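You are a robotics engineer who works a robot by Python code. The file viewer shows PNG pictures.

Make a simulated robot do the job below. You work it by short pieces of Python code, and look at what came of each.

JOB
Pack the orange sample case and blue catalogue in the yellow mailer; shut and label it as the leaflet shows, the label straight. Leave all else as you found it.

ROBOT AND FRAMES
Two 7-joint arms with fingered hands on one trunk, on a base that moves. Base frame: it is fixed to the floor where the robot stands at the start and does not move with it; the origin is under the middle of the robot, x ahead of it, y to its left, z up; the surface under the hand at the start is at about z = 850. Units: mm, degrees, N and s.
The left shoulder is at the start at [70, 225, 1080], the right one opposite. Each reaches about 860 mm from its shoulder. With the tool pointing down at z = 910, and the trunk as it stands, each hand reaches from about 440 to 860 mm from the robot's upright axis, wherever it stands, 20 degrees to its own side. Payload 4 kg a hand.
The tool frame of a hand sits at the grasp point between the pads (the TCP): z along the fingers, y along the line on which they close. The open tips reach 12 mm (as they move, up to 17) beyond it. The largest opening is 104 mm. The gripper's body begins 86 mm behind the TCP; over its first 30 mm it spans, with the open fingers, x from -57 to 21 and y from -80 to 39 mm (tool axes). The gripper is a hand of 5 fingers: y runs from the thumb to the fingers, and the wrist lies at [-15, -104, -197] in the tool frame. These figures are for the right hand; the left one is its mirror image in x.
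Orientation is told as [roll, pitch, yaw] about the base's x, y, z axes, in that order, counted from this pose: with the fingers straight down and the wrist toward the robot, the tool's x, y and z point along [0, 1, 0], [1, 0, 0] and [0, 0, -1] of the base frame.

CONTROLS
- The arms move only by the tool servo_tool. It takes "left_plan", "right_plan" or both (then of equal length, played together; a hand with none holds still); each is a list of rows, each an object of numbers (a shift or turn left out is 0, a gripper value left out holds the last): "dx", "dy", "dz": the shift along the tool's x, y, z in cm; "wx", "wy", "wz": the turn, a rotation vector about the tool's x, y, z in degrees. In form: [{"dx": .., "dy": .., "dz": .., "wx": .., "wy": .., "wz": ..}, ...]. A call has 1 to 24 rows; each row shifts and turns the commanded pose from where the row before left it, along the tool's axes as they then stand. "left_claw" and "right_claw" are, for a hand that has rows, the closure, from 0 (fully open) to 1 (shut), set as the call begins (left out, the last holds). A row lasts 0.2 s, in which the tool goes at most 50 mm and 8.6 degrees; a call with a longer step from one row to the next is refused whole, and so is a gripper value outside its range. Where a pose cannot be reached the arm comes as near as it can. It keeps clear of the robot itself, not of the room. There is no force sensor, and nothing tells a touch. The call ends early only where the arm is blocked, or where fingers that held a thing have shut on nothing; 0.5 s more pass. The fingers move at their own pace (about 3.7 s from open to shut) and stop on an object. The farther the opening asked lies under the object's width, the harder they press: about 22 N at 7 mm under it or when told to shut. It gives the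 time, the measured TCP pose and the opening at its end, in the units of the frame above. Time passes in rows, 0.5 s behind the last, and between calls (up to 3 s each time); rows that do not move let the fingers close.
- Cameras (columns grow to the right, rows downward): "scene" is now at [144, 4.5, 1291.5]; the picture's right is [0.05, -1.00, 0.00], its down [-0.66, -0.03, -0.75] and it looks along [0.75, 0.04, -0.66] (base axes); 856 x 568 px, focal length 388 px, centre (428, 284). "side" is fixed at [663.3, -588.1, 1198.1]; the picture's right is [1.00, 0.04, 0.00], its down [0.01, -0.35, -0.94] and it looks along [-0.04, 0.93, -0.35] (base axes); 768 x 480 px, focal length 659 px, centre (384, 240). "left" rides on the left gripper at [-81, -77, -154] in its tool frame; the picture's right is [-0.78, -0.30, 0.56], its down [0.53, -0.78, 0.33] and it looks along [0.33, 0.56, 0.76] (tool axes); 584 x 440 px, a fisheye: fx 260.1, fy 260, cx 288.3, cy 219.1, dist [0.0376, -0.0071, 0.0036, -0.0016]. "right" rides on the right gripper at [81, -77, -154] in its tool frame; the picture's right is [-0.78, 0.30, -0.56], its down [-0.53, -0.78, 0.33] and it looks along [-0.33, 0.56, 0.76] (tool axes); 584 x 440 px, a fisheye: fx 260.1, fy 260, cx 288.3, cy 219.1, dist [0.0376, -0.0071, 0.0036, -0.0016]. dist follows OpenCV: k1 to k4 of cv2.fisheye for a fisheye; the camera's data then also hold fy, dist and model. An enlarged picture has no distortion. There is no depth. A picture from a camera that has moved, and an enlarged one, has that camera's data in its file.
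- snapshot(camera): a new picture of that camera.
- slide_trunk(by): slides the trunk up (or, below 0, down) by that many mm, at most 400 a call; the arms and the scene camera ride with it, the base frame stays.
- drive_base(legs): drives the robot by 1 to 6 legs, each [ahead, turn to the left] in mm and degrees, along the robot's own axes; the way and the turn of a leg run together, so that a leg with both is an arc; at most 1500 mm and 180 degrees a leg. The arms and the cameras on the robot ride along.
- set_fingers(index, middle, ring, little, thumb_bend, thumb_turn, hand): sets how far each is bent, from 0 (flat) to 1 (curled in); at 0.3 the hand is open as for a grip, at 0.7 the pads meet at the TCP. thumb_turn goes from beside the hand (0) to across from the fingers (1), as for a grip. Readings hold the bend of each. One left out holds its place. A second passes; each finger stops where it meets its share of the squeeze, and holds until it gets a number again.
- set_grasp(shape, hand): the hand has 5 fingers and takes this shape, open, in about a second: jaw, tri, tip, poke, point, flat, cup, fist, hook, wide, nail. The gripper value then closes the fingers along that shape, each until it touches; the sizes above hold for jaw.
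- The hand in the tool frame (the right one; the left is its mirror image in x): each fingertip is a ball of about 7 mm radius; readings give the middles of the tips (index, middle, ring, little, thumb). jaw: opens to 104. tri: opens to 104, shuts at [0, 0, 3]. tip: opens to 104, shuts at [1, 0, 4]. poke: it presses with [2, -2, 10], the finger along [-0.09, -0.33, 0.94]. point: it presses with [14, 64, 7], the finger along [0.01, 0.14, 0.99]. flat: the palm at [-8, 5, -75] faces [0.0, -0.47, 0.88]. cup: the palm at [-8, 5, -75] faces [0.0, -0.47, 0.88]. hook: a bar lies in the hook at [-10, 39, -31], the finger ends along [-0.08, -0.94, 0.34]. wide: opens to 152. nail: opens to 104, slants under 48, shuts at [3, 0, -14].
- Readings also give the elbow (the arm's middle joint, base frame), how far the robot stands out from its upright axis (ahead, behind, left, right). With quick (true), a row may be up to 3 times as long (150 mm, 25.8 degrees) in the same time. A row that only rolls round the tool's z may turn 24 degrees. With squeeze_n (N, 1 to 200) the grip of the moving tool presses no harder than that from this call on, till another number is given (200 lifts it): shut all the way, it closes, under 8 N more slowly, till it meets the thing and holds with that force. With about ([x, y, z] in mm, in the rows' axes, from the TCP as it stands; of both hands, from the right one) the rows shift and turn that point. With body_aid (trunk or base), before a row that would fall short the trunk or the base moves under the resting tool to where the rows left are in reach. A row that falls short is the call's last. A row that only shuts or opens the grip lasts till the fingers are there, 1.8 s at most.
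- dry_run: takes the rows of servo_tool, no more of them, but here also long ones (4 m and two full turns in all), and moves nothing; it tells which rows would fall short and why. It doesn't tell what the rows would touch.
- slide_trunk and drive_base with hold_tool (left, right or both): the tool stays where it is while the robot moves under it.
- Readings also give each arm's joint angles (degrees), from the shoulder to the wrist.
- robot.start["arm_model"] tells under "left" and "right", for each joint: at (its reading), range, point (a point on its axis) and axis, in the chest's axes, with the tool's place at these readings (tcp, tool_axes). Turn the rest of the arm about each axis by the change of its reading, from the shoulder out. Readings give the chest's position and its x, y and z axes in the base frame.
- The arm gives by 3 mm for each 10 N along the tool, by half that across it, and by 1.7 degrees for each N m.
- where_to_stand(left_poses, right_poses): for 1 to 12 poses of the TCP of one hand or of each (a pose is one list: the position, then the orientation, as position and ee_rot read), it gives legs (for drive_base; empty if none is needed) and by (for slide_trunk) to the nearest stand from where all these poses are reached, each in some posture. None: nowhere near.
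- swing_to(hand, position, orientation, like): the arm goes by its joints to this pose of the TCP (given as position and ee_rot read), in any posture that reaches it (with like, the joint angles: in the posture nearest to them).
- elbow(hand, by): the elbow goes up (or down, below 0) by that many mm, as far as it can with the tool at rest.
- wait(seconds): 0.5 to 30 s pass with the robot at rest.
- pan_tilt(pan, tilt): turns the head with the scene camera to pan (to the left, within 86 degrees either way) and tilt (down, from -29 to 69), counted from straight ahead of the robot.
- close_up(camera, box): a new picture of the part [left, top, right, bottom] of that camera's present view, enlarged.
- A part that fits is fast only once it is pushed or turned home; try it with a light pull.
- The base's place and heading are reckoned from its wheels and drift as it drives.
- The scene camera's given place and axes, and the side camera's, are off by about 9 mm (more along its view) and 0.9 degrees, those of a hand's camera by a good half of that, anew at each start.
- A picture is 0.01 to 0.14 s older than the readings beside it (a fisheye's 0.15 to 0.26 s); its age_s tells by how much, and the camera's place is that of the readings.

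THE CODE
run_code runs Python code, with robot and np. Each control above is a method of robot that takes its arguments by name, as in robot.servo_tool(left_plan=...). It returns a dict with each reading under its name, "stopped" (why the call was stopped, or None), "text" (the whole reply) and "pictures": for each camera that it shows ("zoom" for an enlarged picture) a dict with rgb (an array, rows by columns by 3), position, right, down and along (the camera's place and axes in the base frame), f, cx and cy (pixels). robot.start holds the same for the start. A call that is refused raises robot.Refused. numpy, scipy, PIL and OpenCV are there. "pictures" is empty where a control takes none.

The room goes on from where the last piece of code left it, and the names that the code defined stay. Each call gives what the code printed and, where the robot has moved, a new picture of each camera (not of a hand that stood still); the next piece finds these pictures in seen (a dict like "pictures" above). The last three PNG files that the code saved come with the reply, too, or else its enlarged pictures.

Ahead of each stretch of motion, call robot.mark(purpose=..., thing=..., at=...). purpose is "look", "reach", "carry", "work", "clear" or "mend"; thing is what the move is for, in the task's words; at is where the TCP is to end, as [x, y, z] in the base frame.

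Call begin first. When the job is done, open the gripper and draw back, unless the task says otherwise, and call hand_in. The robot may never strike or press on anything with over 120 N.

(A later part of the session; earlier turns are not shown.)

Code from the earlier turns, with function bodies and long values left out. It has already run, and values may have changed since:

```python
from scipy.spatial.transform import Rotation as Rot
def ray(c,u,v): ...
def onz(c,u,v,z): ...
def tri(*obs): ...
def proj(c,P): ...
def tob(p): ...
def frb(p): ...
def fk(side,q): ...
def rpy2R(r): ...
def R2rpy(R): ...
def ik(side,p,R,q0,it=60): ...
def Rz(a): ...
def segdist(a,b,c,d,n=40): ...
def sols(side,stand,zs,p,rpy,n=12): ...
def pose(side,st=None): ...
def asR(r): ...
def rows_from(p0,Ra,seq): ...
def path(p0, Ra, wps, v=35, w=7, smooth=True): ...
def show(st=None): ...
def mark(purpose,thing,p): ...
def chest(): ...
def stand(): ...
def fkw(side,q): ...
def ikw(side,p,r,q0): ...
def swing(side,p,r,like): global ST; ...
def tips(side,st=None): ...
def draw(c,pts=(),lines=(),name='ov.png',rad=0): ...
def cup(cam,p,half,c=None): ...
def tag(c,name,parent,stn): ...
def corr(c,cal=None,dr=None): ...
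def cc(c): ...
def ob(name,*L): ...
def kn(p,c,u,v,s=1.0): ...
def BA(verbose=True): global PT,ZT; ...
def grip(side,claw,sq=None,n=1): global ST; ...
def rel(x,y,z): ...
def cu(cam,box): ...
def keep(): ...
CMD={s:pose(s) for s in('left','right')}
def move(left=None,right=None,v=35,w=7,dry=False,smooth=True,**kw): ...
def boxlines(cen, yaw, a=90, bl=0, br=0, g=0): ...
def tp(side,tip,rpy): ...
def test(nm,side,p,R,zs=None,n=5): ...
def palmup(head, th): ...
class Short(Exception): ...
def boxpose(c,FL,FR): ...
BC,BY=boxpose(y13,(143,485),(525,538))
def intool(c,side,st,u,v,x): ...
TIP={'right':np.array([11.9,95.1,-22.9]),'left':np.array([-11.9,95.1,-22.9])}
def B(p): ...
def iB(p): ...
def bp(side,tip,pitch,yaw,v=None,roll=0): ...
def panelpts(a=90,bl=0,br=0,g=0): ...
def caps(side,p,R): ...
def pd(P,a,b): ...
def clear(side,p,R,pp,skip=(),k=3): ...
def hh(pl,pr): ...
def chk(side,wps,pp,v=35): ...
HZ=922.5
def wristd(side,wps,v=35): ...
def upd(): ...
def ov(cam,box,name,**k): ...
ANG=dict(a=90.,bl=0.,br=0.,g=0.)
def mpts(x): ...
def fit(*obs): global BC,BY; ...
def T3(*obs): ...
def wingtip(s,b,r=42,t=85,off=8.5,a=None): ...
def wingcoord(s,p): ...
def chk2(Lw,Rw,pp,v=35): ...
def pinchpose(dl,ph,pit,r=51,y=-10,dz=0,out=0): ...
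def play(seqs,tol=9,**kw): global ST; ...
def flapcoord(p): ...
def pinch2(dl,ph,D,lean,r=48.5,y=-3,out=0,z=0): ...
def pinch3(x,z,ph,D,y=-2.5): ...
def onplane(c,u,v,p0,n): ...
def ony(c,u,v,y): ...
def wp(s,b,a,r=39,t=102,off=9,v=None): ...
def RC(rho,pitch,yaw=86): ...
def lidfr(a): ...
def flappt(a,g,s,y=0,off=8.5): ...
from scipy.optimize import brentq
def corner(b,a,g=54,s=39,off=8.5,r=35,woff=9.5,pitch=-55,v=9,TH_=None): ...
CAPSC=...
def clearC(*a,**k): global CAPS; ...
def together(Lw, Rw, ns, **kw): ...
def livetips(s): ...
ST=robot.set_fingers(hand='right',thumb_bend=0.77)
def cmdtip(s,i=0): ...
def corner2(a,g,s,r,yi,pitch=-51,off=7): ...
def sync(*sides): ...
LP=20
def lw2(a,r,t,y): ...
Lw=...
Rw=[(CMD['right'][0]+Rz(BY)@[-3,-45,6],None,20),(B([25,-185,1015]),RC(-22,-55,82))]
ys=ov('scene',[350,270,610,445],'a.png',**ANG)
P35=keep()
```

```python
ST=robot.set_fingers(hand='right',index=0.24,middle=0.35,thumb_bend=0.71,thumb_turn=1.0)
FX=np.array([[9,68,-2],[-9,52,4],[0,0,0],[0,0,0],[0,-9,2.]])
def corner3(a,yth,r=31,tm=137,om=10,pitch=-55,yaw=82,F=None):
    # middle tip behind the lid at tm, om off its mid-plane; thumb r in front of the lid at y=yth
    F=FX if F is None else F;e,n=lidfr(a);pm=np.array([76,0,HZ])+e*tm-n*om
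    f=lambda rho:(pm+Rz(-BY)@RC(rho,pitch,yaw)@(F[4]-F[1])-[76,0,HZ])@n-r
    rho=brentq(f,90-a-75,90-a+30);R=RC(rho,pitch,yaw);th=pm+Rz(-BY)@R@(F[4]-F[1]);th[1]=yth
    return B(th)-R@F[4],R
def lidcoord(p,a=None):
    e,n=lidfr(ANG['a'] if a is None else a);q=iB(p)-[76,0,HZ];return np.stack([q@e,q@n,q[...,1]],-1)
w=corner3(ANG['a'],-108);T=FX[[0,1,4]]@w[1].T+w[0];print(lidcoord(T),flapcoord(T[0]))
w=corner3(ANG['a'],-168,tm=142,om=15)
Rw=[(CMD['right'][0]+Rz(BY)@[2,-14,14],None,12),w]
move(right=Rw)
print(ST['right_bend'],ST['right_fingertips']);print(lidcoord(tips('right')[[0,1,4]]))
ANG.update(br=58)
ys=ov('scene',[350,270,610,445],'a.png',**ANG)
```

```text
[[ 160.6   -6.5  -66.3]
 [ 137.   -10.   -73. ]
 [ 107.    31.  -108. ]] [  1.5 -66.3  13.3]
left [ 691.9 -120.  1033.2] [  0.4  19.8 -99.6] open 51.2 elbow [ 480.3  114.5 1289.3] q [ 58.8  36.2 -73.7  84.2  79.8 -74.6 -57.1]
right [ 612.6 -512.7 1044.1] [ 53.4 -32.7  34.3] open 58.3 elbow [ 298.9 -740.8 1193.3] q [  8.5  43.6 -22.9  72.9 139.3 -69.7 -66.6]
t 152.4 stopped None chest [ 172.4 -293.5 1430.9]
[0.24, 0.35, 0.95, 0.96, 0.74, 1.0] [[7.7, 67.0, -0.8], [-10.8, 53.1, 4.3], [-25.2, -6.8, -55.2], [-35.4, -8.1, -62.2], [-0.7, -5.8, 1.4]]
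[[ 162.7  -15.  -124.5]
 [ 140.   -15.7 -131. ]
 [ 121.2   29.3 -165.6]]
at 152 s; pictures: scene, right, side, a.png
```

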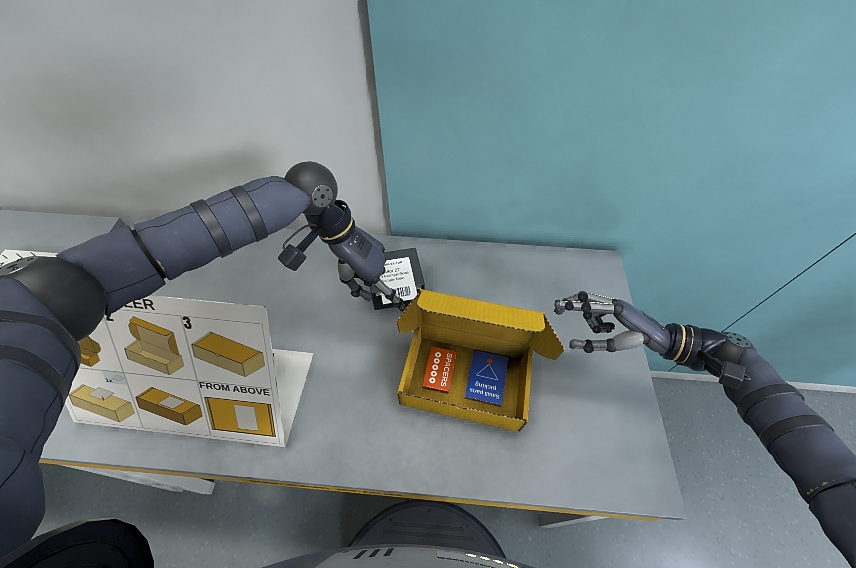

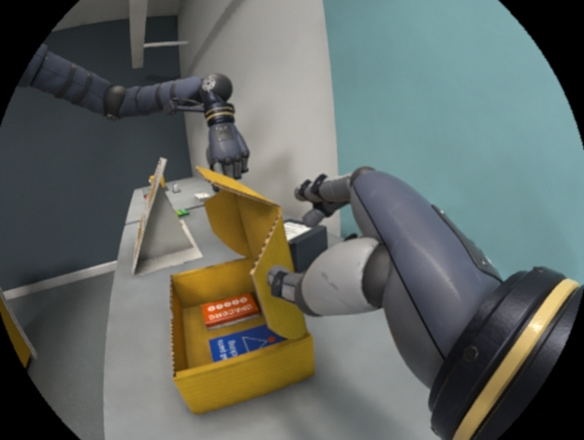

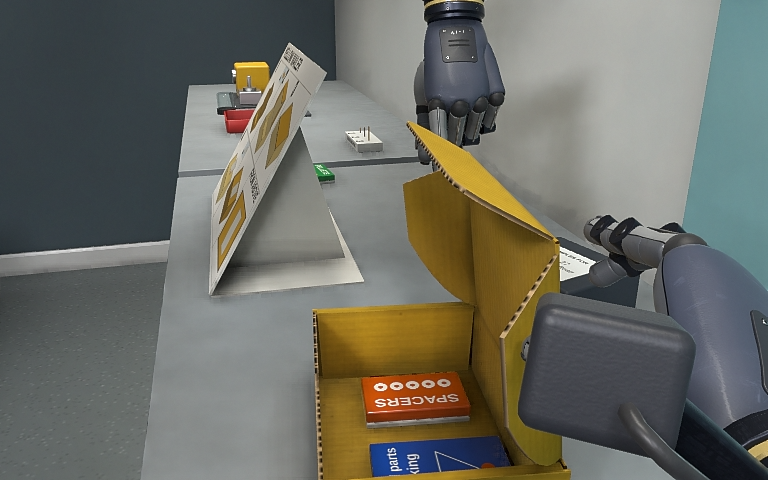

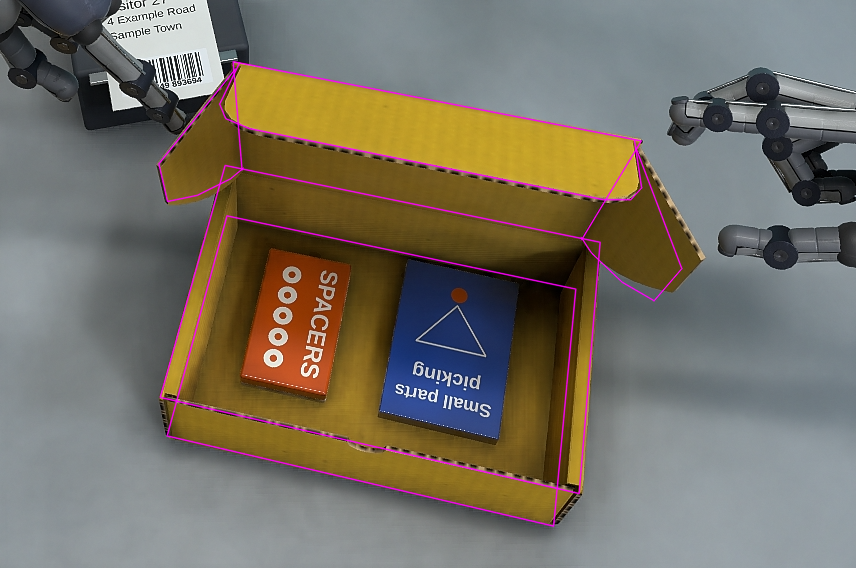

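```python
P36=keep();upd();ANG.update(br=44)
FX=np.array(ST['right_fingertips']);FX[4]=[-.5,-15,2.5]
a0=ANG['a']
Rw=[corner3(a0,-146,r=30,tm=141,om=13),corner3(a0,-131,r=31,tm=141,om=11),corner3(a0-1.5,-119,r=32,tm=140,om=8.5),corner3(a0-4,-107.5,r=32,tm=137,om=8),corner3(75,-107,r=32,tm=131,om=8),corner3(67,-107,r=32,tm=130,om=8)]
As=[a0,a0,a0-1.5,a0-4,75,67]
for w,a in zip(Rw,As):print(lidcoord(FX[[0,1,4]]@w[1].T+w[0],a).tolist().__repr__()[:0],lidcoord(FX[[0,1,4]]@w[1].T+w[0],a).ravel(),clearC('right',*w,{k:v for k,v in panelpts(a=a,br=100,g=54).items() if k=='lid'},skip=[('tip','lid'),('idx','lid'),('mid','lid')],k=2))
Lw=[bp('left',wingtip(1,61,r=33,t=104,off=13),LP,-84),bp('left',wingtip(1,61,r=33,t=104,off=9),LP,-84),lw2(a0-1.5,31,104,120),lw2(a0-4,34,104,109),lw2(75,34,104,108),lw2(67,34,104,108)]
mark('work','yellow mailer lid',Rw[-1][0])
together(Lw,Rw,[3,2,2,2,2,2])
print(ST['right_fingertips'],ST['left_fingertips'][0]);print(lidcoord(tips('left')[0],67),lidcoord(tips('right')[[0,1,4]],67))
k=dict(a=67,g=56,bl=102,br=102)
ys=ov('scene',[350,280,610,455],'a.png',**k);yd=ov('side',[280,100,620,480],'b.png',**k);yl=ov('left',[150,0,380,220],'c.png',**k)
```

```text
[ 162.7   -5.8 -101.   141.   -13.  -107.3  103.6   30.  -146. ] [(36.1, 'th3', 'lid'), (46.6, 'ring', 'lid')]
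 [ 162.5   -3.2  -86.   141.   -11.   -92.3  102.5   31.  -131. ] [(26.4, 'th3', 'lid'), (31.7, 'ring', 'lid')]
 [ 161.2    0.1  -74.   140.    -8.5  -80.3   99.9   32.  -119. ] [(19.8, 'ring', 'lid'), (22.4, 'th3', 'lid')]
 [ 158.1    0.8  -62.5  137.    -8.   -68.8   96.4   32.  -107.5] [(9.4, 'ring', 'lid'), (21.6, 'th3', 'lid')]
 [ 152.1    0.8  -62.   131.    -8.   -68.3   90.4   32.  -107. ] [(9.1, 'ring', 'lid'), (21.5, 'th3', 'lid')]
 [ 151.1    0.8  -62.   130.    -8.   -68.3   89.4   32.  -107. ] [(9.0, 'ring', 'lid'), (21.5, 'th3', 'lid')]
left [ 637.3 -142.7 1015.4] [  0.4  20.1 -92.9] open 50.9 elbow [ 462.   130.8 1279.9] q [ 54.9  39.5 -76.6  96.4  73.2 -70.2 -40.5]
right [ 598.  -448.8 1008.5] [  9.4 -54.1  66. ] open 63.5 elbow [ 268.3 -697.5 1152.9] q [   0.7   33.9  -17.9   78.   134.4  -67.  -105.9]
t 155.5 stopped None chest [ 172.1 -293.1 1431. ]
[[9.1, 67.9, -1.6], [-10.8, 53.1, 4.3], [-25.2, -6.8, -55.2], [-35.4, -8.1, -62.2], [-1.5, -10.1, 1.8]] [-11.2, 96.1, -23.5]
[103.2  33.5 107.4] [[ 155.4    0.6  -63.9]
 [ 132.6   -8.9  -70.2]
 [  95.1   27.9 -106.7]]
at 156 s; pictures: scene, right, left, side, a.png, b.png, c.png
```

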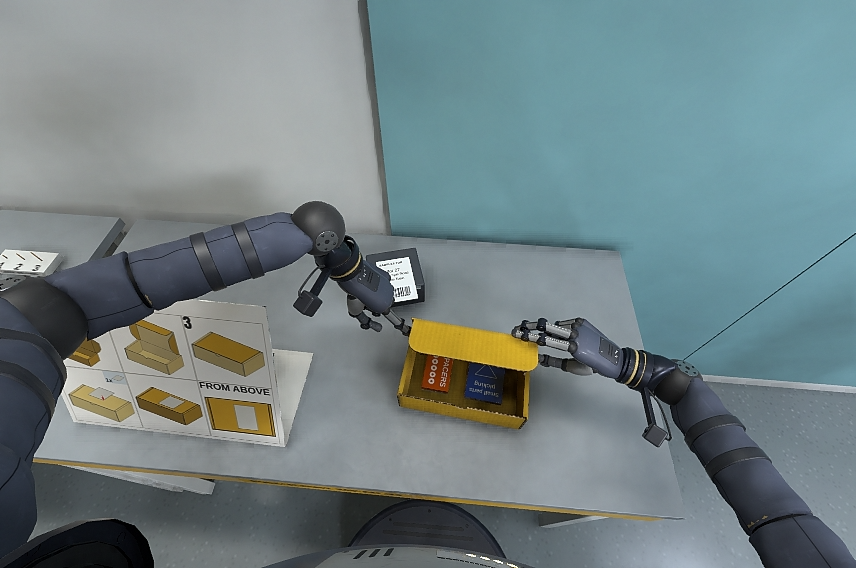

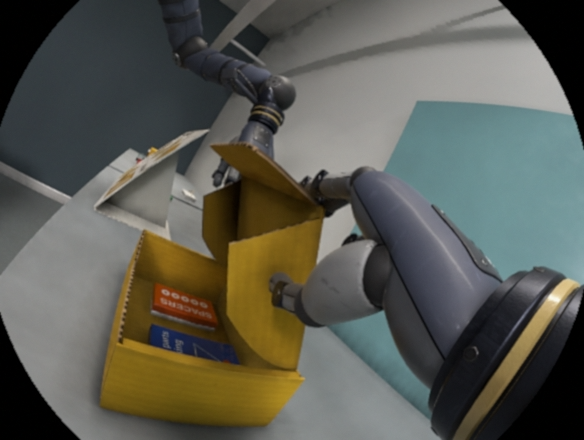

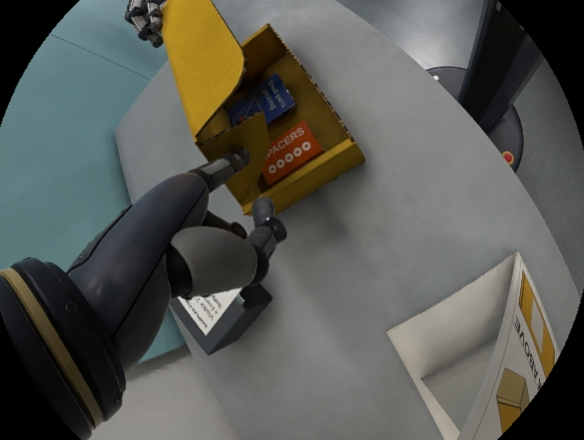

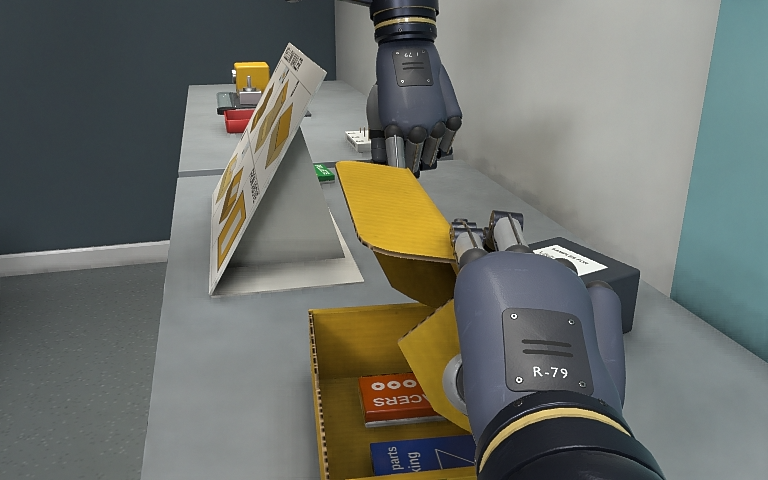

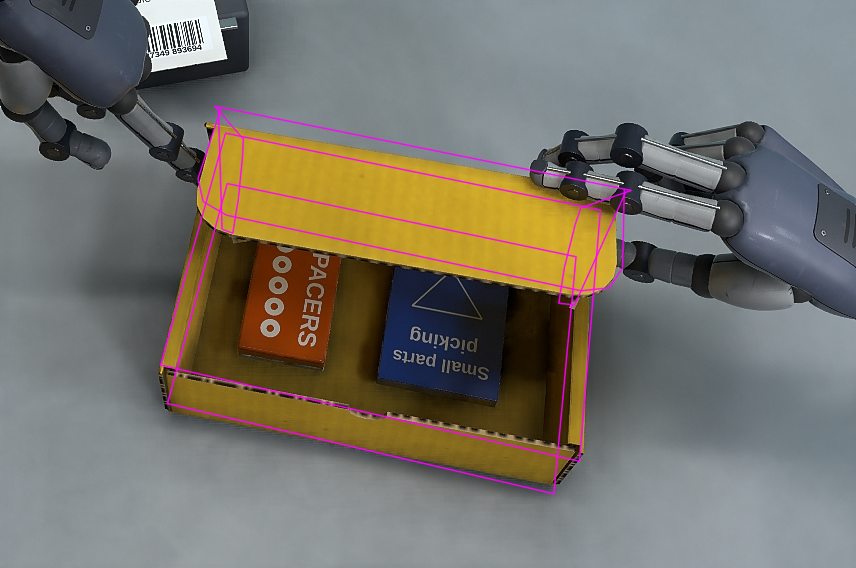

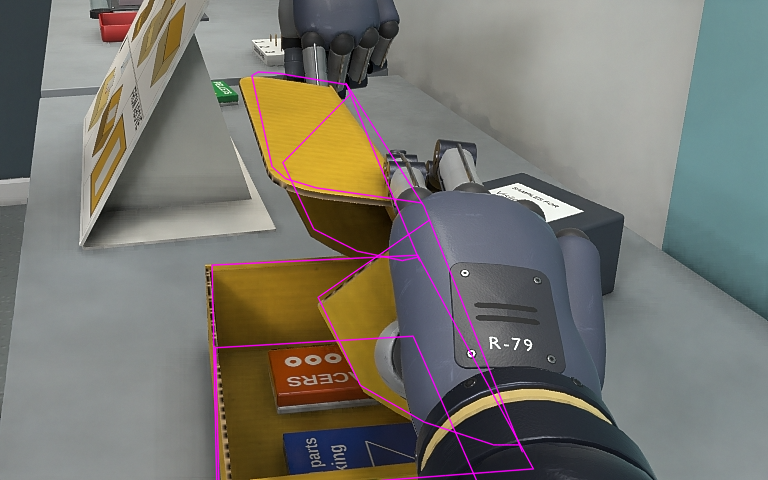

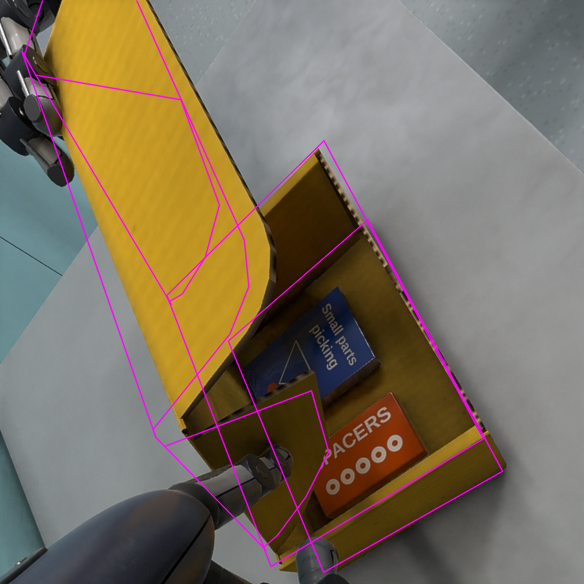

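```python
P37=keep()
ANG.update(a=64,g=54,bl=108,br=104)
fit((ys,dict(FL=(159,367),FR=(582,452),lidL=(208,125),fL=(221,233),fR=(582,297))),(yd,dict(FL=(206,266),wRt=(319,301))),(yl,dict(lidL=(183,432),wLt=(312,372),FL=(490,432),FR=(319,149))),(P37['right'],dict(wRt=(228,244),lidR=(322,211),FRb=(101,406),BRb=(266,425))))
print(wingcoord(1,tips('left')[0]),wingcoord(-1,tips('right')[4]),lidcoord(tips('right')[[0,1,4]]),flapcoord(tips('right')[0]),lidcoord(tips('left')[0]))
```

```text
box [ 601.1 -343.8] -6.49 {'a': 64.1, 'bl': 112.8, 'br': 106.0, 'g': 51.5}
[('FL', 2.2), ('FR', 0.6), ('lidL', 1.4), ('fL', 0.4), ('fR', 1.4), ('FL', 0.6), ('wRt', 0.8), ('lidL', 0.8), ('wLt', 0.8), ('FL', 1.1), ('FR', 2.1), ('wRt', 0.8), ('lidR', 0.7), ('FRb', 0.2), ('BRb', 1.0)]
[ 24.  103.3   8.6] [25.4 98.4 10. ] [[ 156.6   -4.5  -66.4]
 [ 133.4  -12.6  -73.3]
 [  98.4   27.2 -109.1]] [  1.2 -66.4   8.7] [103.3  25.4 105.1]
at 156 s; pictures: none, as the robot has not moved
```

```python
upd();FX=np.array(ST['right_fingertips'])
print(lidcoord(FX[[0,1,4]]@CMD['right'][1].T+CMD['right'][0]))
As=[56,48,40,33]
Rw=[corner3(a,-109.5,r=29,tm=131,om=11.5) for a in As];Lw=[lw2(a,28,104,107) for a in As]
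mark('work','yellow mailer lid',Rw[-1][0])
together(Lw,Rw,[2,2,2,2])
print(ST['right_fingertips'],ST['left_fingertips'][0]);print(lidcoord(tips('left')[0],33),lidcoord(tips('right')[[0,1,4]],33))
k=dict(a=33,g=52,bl=105,br=103)
ys=ov('scene',[350,300,610,475],'a.png',**k);yd=ov('side',[240,140,620,480],'b.png',**k);yl=ov('left',[150,20,380,240],'c.png',**k)
```

```text
[[ 154.    -3.5  -64.4]
 [ 130.8  -11.6  -71.4]
 [  96.    28.1 -107.3]]
left [ 598.4 -135.7  967. ] [  0.3  20.1 -90.7] open 51.3 elbow [ 436.   137.  1262.2] q [ 48.4  41.8 -78.6  99.1  67.1 -64.2 -36.8]
right [ 562.4 -444.5  960.9] [-37.4 -52.1 106. ] open 63.5 elbow [ 244.3 -663.8 1134. ] q [  -4.2   27.2  -12.6   71.   130.4  -78.3 -140.6]
t 158.0 stopped None chest [ 172.4 -293.  1429.8]
[[9.0, 66.4, -0.1], [-10.8, 53.1, 4.3], [-25.2, -6.8, -55.2], [-35.4, -8.1, -62.2], [-3.2, -12.4, 2.0]] [-11.5, 97.5, -25.0]
[105.7  27.6 105.7] [[ 154.1   -4.2  -65.6]
 [ 132.2  -12.2  -72.3]
 [  96.7   28.4 -110.3]]
at 158 s; pictures: scene, right, left, side, a.png, b.png, c.png
```

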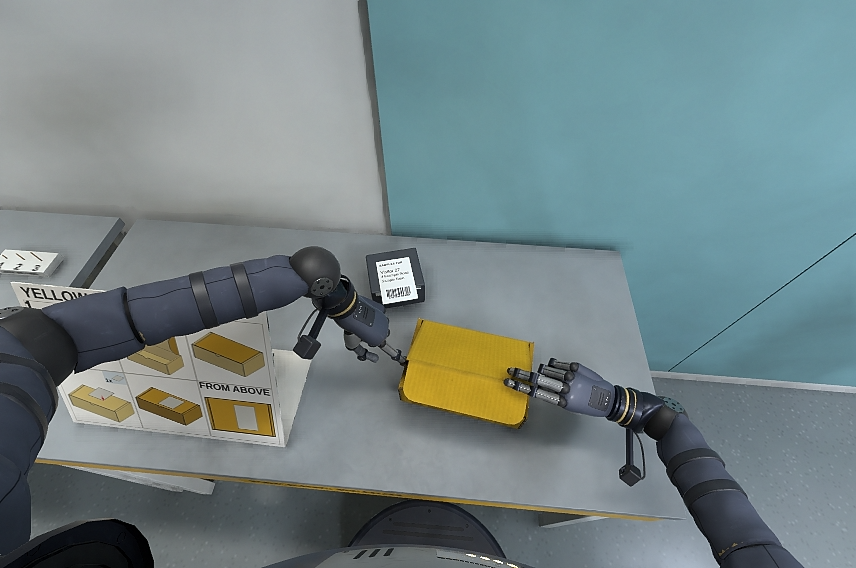

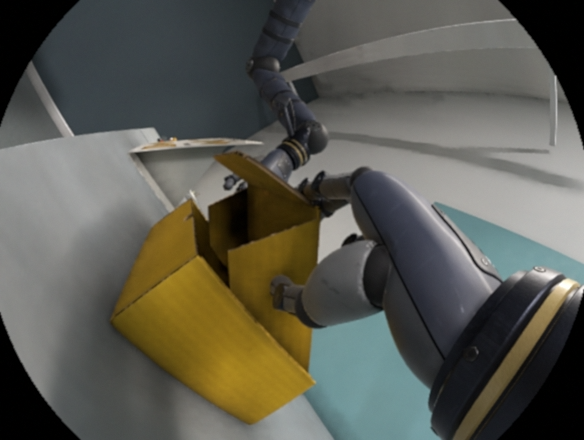

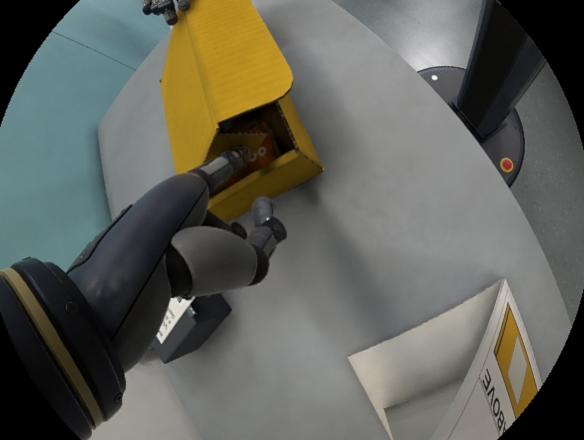

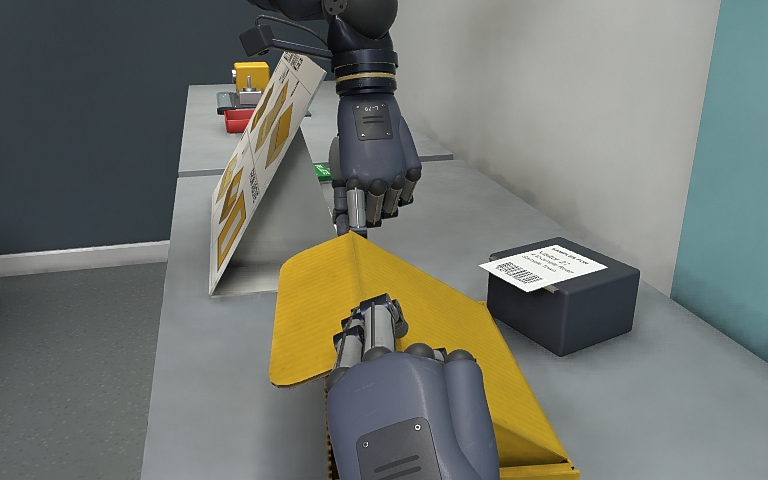

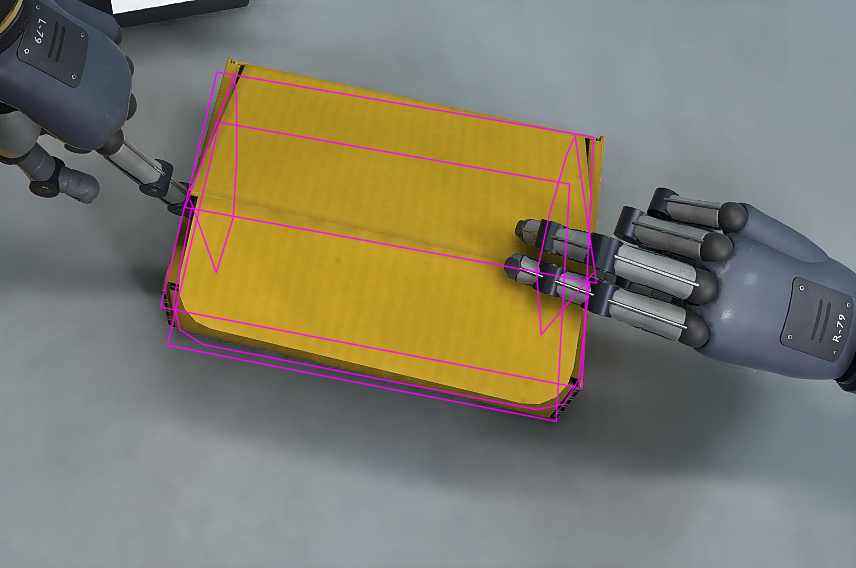

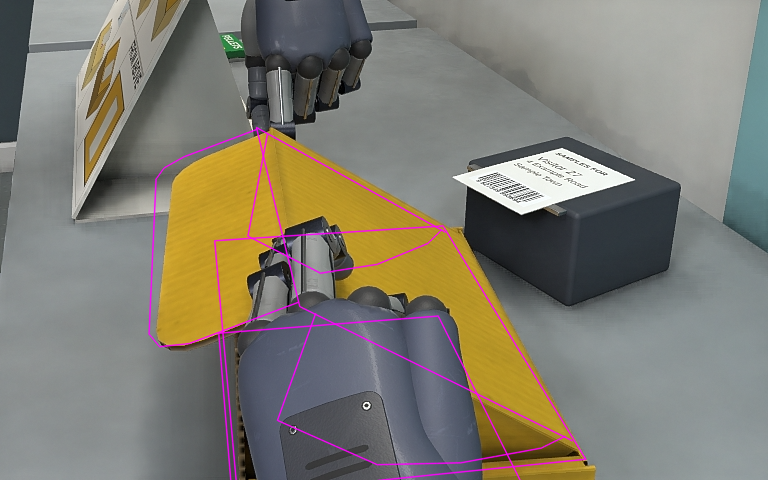

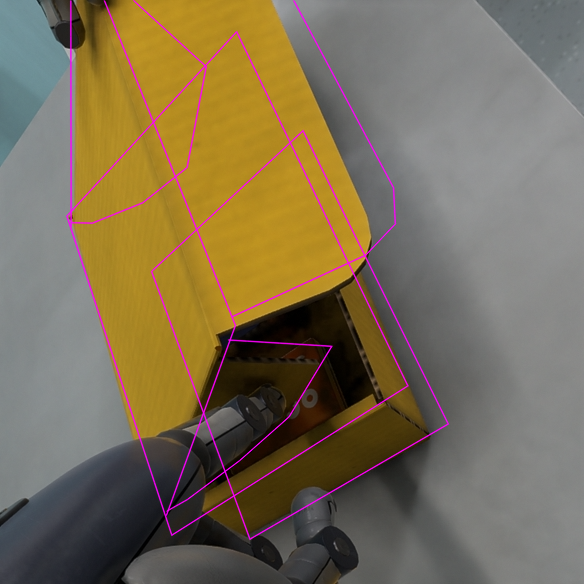

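```python
P38=keep()
ANG.update(a=33,g=52,bl=108,br=104)
fit((ys,dict(FL=(167,283),FR=(582,380),BL=(228,59),BR=(604,137),lidL=(192,196))),(yd,dict(BR=(595,467),lidL=(270,128))),(yl,dict(lidL=(218,347),FL=(385,403))),(P38['right'],dict(wRt=(230,251),lidR=(321,209),FRb=(111,321),BRb=(251,423),FR=(200,256))))
print(lidcoord(tips('right')[[0,1,4]]),flapcoord(tips('right')[0]))
Lw=[(CMD['left'][0]+Rz(BY)@[0,26,4],None,13),(B([0,130,1060]),Rz(BY)@rpy2R([0,28,-55]))]
chk('left',Lw,panelpts(**ANG))
mark('reach','yellow mailer back wall and lid',B([40,-25,948]))
move(left=Lw)
ST=robot.set_grasp(shape='jaw',hand='left');print(ST['left_fingertips'])
ys=ov('scene',[350,300,610,475],'a.png',**ANG)
```

```text
box [ 607. -347.] -9.02 {'a': 32.1, 'bl': 108.0, 'br': 108.9, 'g': 52.0}
[('FL', 3.0), ('FR', 3.3), ('BL', 1.2), ('BR', 0.8), ('lidL', 2.6), ('BR', 1.1), ('lidL', 1.4), ('lidL', 1.2), ('FL', 1.4), ('wRt', 0.1), ('lidR', 2.7), ('FRb', 1.0), ('BRb', 1.0), ('FR', 1.4)]
[[ 156.9   -5.   -65.5]
 [ 134.6  -12.7  -71.2]
 [  98.3   27.6 -108.8]] [  0.9 -65.5   9.3]
left 8 rows [(20.6, 'tip', 'wl'), (28.2, 'tip', 'wl'), (28.4, 'tip', 'wl'), (20.4, 'tip', 'wl'), (4.6, 'tip', 'lid'), (16.1, 'tip', 'lid'), (42.5, 'tip', 'lid'), (72.1, 'tip', 'lid')]
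left [ 625.8 -219.3 1063.4] [ -0.1  27.7 -64.4] open 50.2 elbow [ 502.4   67.3 1279.8] q [ 58.6  27.3 -75.5  98.9  62.2 -83.8   2.6]
right [ 562.5 -447.2  961. ] [-37.2 -52.1 105.8] open 63.4 elbow [ 244.3 -663.8 1134. ] q [  -4.1   27.2  -12.6   70.9  130.3  -78.3 -140.6]
t 160.4 stopped None chest [ 172.3 -293.4 1430.2]
[[-5.7, 60.8, 2.0], [10.8, 54.4, 4.6], [29.1, 53.3, 1.0], [43.5, 46.7, -13.7], [-0.9, -54.5, 2.9]]
at 161 s; pictures: scene, left, side, a.png
```

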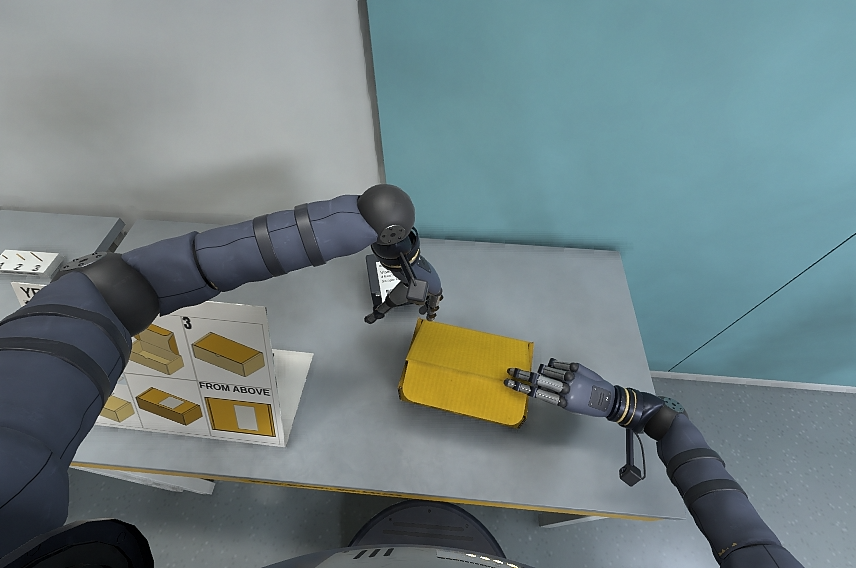

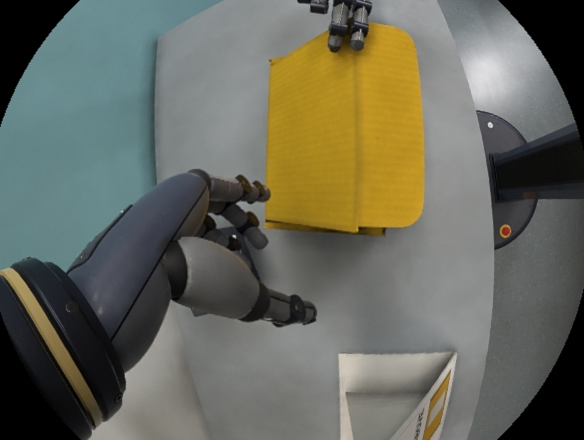

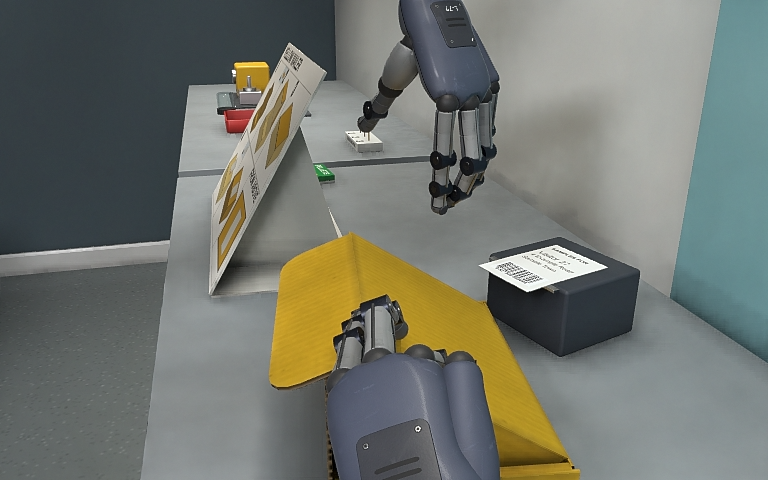

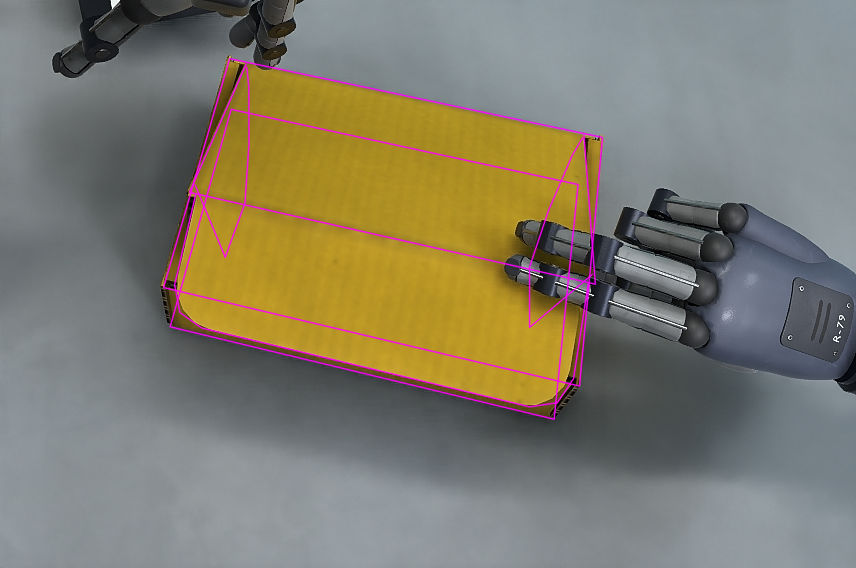

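```python
P39=keep()
LM=np.array([11,59,4.]);LTH=np.array([0,-59.5,2.])
def hold(a,y=-28,x=86,z=908,off=10.5,dx=0,dz=0):
    e,n=lidfr(a);pm=np.array([x,y+11,z])
    f=lambda p:-(pm+rpy2R([0,p,0])@(LTH-LM)-[76,0,HZ])@n-off
    p=brentq(f,-10,70);R=Rz(BY)@rpy2R([0,p,0]);return B(pm+[dx,0,dz])-R@LM,R
w=hold(32);print(R2rpy(w[1]),lidcoord(w[0]+w[1]@LTH))
Lw=[(B([35,40,1020]),Rz(BY)@rpy2R([0,36,-18])),hold(32,dx=9,dz=30),hold(32,dx=4,dz=4)+(16,),hold(32)+(5,)]
move(left=Lw+[hold(15),hold(-1)],dry=True);wristd('left',Lw)
move(left=Lw)
print(iB(tips('left')),lidcoord(tips('left')[4]))
yd=ov('side',[240,140,620,480],'b.png',**ANG)
```

```text
[ 0.  39.5 -9. ] [101.1 -10.4 -28. ]
15 rows every row is in reach
left fingertips at the last pose, as now bent (base frame): [[770.0, -187.0, 911.0], [763.0, -170.0, 909.0], [759.0, -153.0, 913.0], [754.0, -139.0, 929.0], [657.0, -195.0, 930.0]]
left wrist dist [464, 478, 495, 512, 531, 552, 579, 599, 605, 607, 606]
left [ 643.7 -383.4  948.8] [-0.  39.2 -9.4] open 97.2 elbow [ 515.8 -132.3 1262.7] q [ 58.   -8.1 -86.7  47.2  62.7 -76.   48.3]
right [ 562.6 -447.2  960.9] [-37.2 -52.  105.9] open 63.3 elbow [ 242.9 -665.7 1134.5] q [  -4.1   27.2  -12.6   70.8  130.3  -78.4 -140.6]
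t 163.9 stopped None chest [ 173.1 -293.  1432.6]
[[ 86.  -36.  909.2]
 [ 84.7 -19.4 908.5]
 [ 87.4  -3.4 911.2]
 [ 94.3  12.3 927.6]
 [ -5.9 -30.1 984.3]] [102.2  -8.9 -30.1]
at 165 s; pictures: scene, left, side, b.png
```

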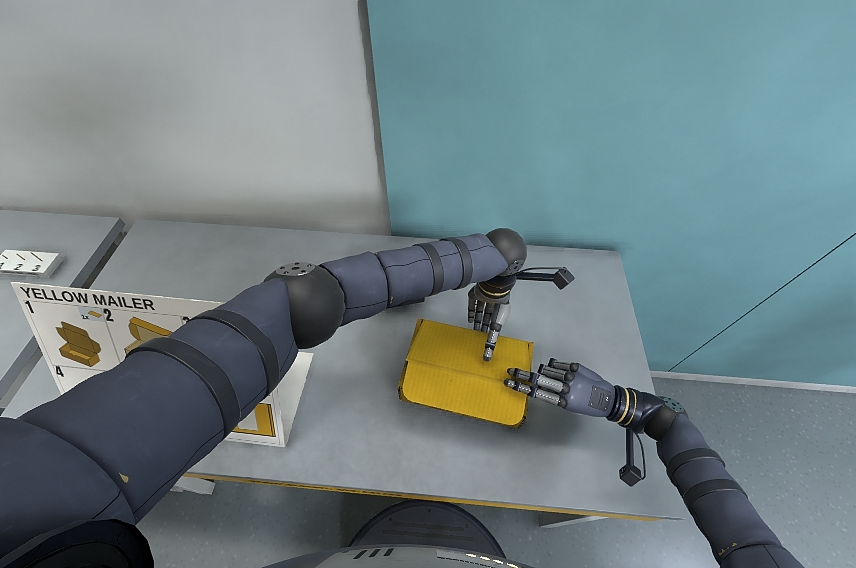

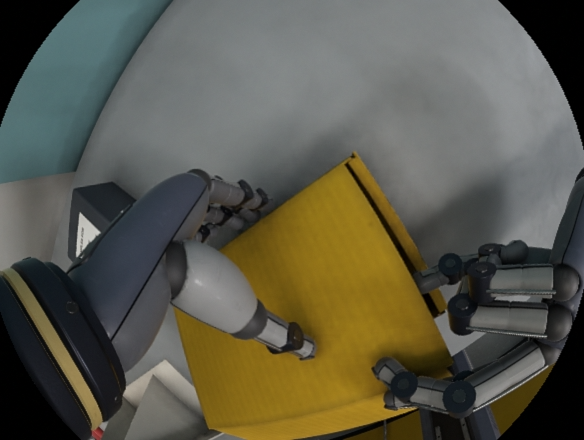

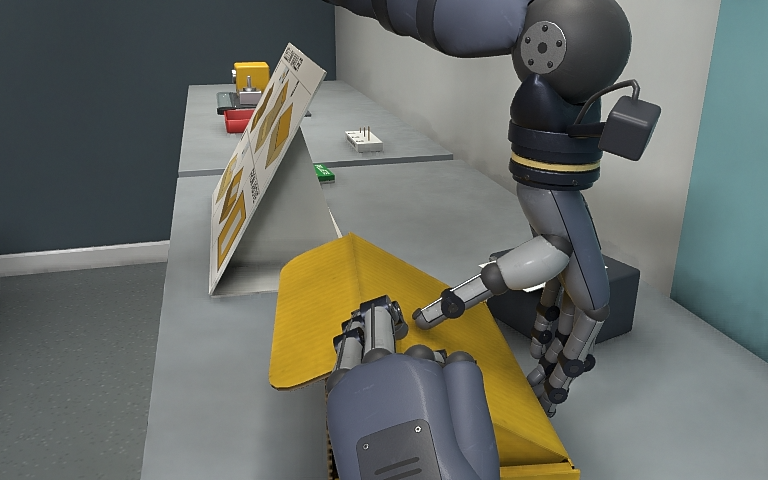

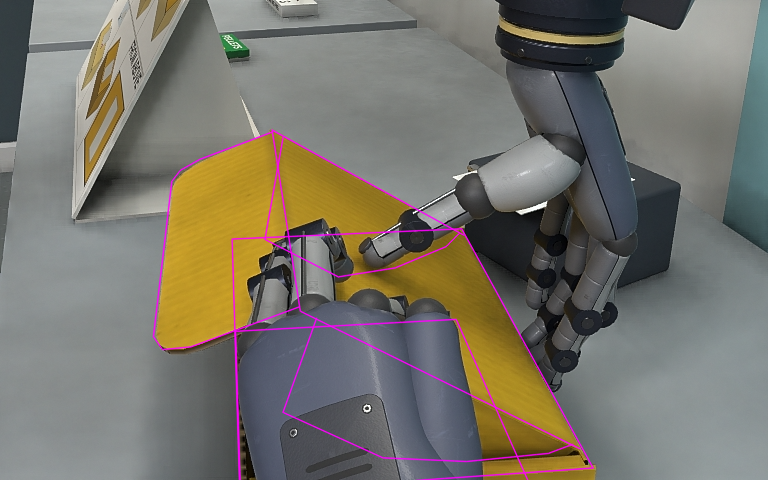

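```python
P40=keep();sync('right')
RM=np.array(ST['right_fingertips'][1])
def push(pt,pitch=-40,yaw=50,rho=0,v=None):
    R=RC(rho,pitch,yaw);w=(B(pt)-R@RM,R);return w if v is None else w+(v,)
Rw=[(CMD['right'][0]+Rz(BY)@[-4,-20,14],None,12),push([-70,-72,1020],-45,62,6),push(flappt(32,50,44,-52,off=16))]
Rw2=[push(flappt(32,g,44,-50),v=9) for g in(54,67,80,93)]
CAPSC.update(idx=((11,32,-75),(9,53,-41),9.5),tip=((9,55,-36),(7.7,67,-1),7),mid=((-9,30,-78),(-10,52,-38),9.5),mtip=((-10,52,-36),(-10.8,53,4.3),7))
n,s=path(*CMD['right'],Rw);pp=panelpts(a=32,bl=90,br=90,g=52);print([clearC('right',*q,pp,k=1)[0] for q in s(n)])
print([clearC('right',*push(flappt(a,g,44,-50)),panelpts(a=a,bl=90,br=90,g=g),k=3) for a,g in((32,80),(32,106),(21.5,106))])
move(right=Rw+Rw2+[push(flappt(21.5,106,44,-50))],dry=True)
```

```text
right cmd [ 563.3 -445.5  959.2] was [ 563.3 -445.2  959.7] meas [ 562.6 -447.2  960.9]
[(5.4, 'th3', 'wr'), (12.4, 'th3', 'wr'), (12.1, 'th3', 'wr'), (8.9, 'th3', 'wr'), (13.4, 'th3', 'wr'), (5.9, 'th3', 'flap'), (-1.1, 'th3', 'flap'), (3.2, 'th3', 'flap'), (10.5, 'mtip', 'flap')]
[[(1.6, 'mtip', 'flap'), (17.3, 'tip', 'flap'), (21.3, 'ring', 'flap')], [(1.6, 'mtip', 'flap'), (14.3, 'tip', 'flap'), (23.1, 'ring', 'flap')], [(1.6, 'mtip', 'flap'), (5.8, 'mtip', 'walls'), (12.2, 'tip', 'flap')]]
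15 rows every row is in reach
right fingertips at the last pose, as now bent (base frame): [[598.0, -207.0, 945.0], [611.0, -223.0, 934.0], [578.0, -301.0, 942.0], [584.0, -312.0, 946.0], [577.0, -262.0, 894.0]]
at 168 s; pictures: scene, side
```

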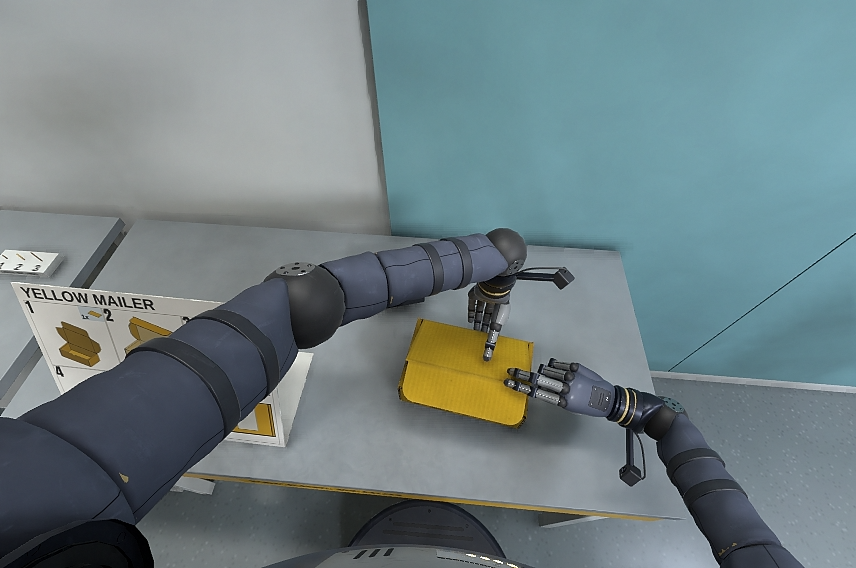

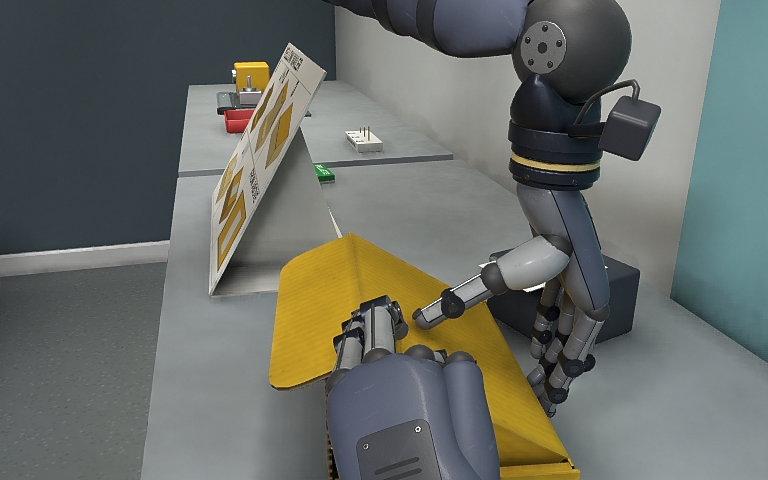

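```python
def push(pt,pitch=-36,yaw=45,rho=0,v=None):
    R=RC(rho,pitch,yaw);w=(B(pt)-R@RM,R);return w if v is None else w+(v,)
Rw=[(CMD['right'][0]+Rz(BY)@[-4,-22,14],None,12),push([-80,-90,1022],-42,58,4),push(flappt(32,50,46,-62,off=15))]
Rw2=[push(flappt(32,g,45,y),v=9) for g,y in((56,-57),(68,-54),(80,-52),(93,-52))]
n,s=path(*CMD['right'],Rw);cl_=[clearC('right',*q,pp,k=1)[0] for q in s(n)];print(cl_)
assert min(c[0] for c in cl_)>3
mark('work','yellow mailer front flap',Rw2[-1][0])
move(right=Rw+Rw2)
print(ST['right_fingertips'][1],iB(tips('right')[1]),iB(tips('left')))
k=dict(a=32,g=93,bl=90,br=90)
ys=ov('scene',[370,310,600,465],'a.png',**k);yd=ov('side',[240,200,620,480],'b.png',**k)
```

```text
[(5.5, 'th3', 'wr'), (14.0, 'th3', 'wr'), (15.2, 'th3', 'wr'), (15.2, 'mtip', 'flap'), (15.3, 'mtip', 'flap'), (18.1, 'th3', 'flap'), (15.3, 'th3', 'flap'), (16.9, 'th3', 'flap'), (16.5, 'th3', 'flap'), (9.8, 'mtip', 'flap')]
left [ 644.2 -383.3  949. ] [-0.  39.2 -9.4] open 102.1 elbow [ 515.8 -132.3 1262.7] q [ 58.1  -8.1 -86.7  47.2  62.6 -76.   48.3]
right [ 476.1 -405.   939.2] [  0.3 -35.7  36.1] open 63.7 elbow [  63.2 -640.3 1178.8] q [ -39.    22.1  -14.5  109.9  120.3  -14.3 -117. ]
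t 172.4 stopped None chest [ 173.1 -292.7 1432. ]
[-10.3, 52.2, 5.7] [-80.7 -52.6 965. ] [[ 86.5 -35.9 909.4]
 [ 85.3 -19.3 908.7]
 [ 87.9  -3.3 911.4]
 [ 95.6  12.7 929.5]
 [ -5.4 -30.  984.5]]
at 172 s; pictures: scene, right, left, side, a.png, b.png
```

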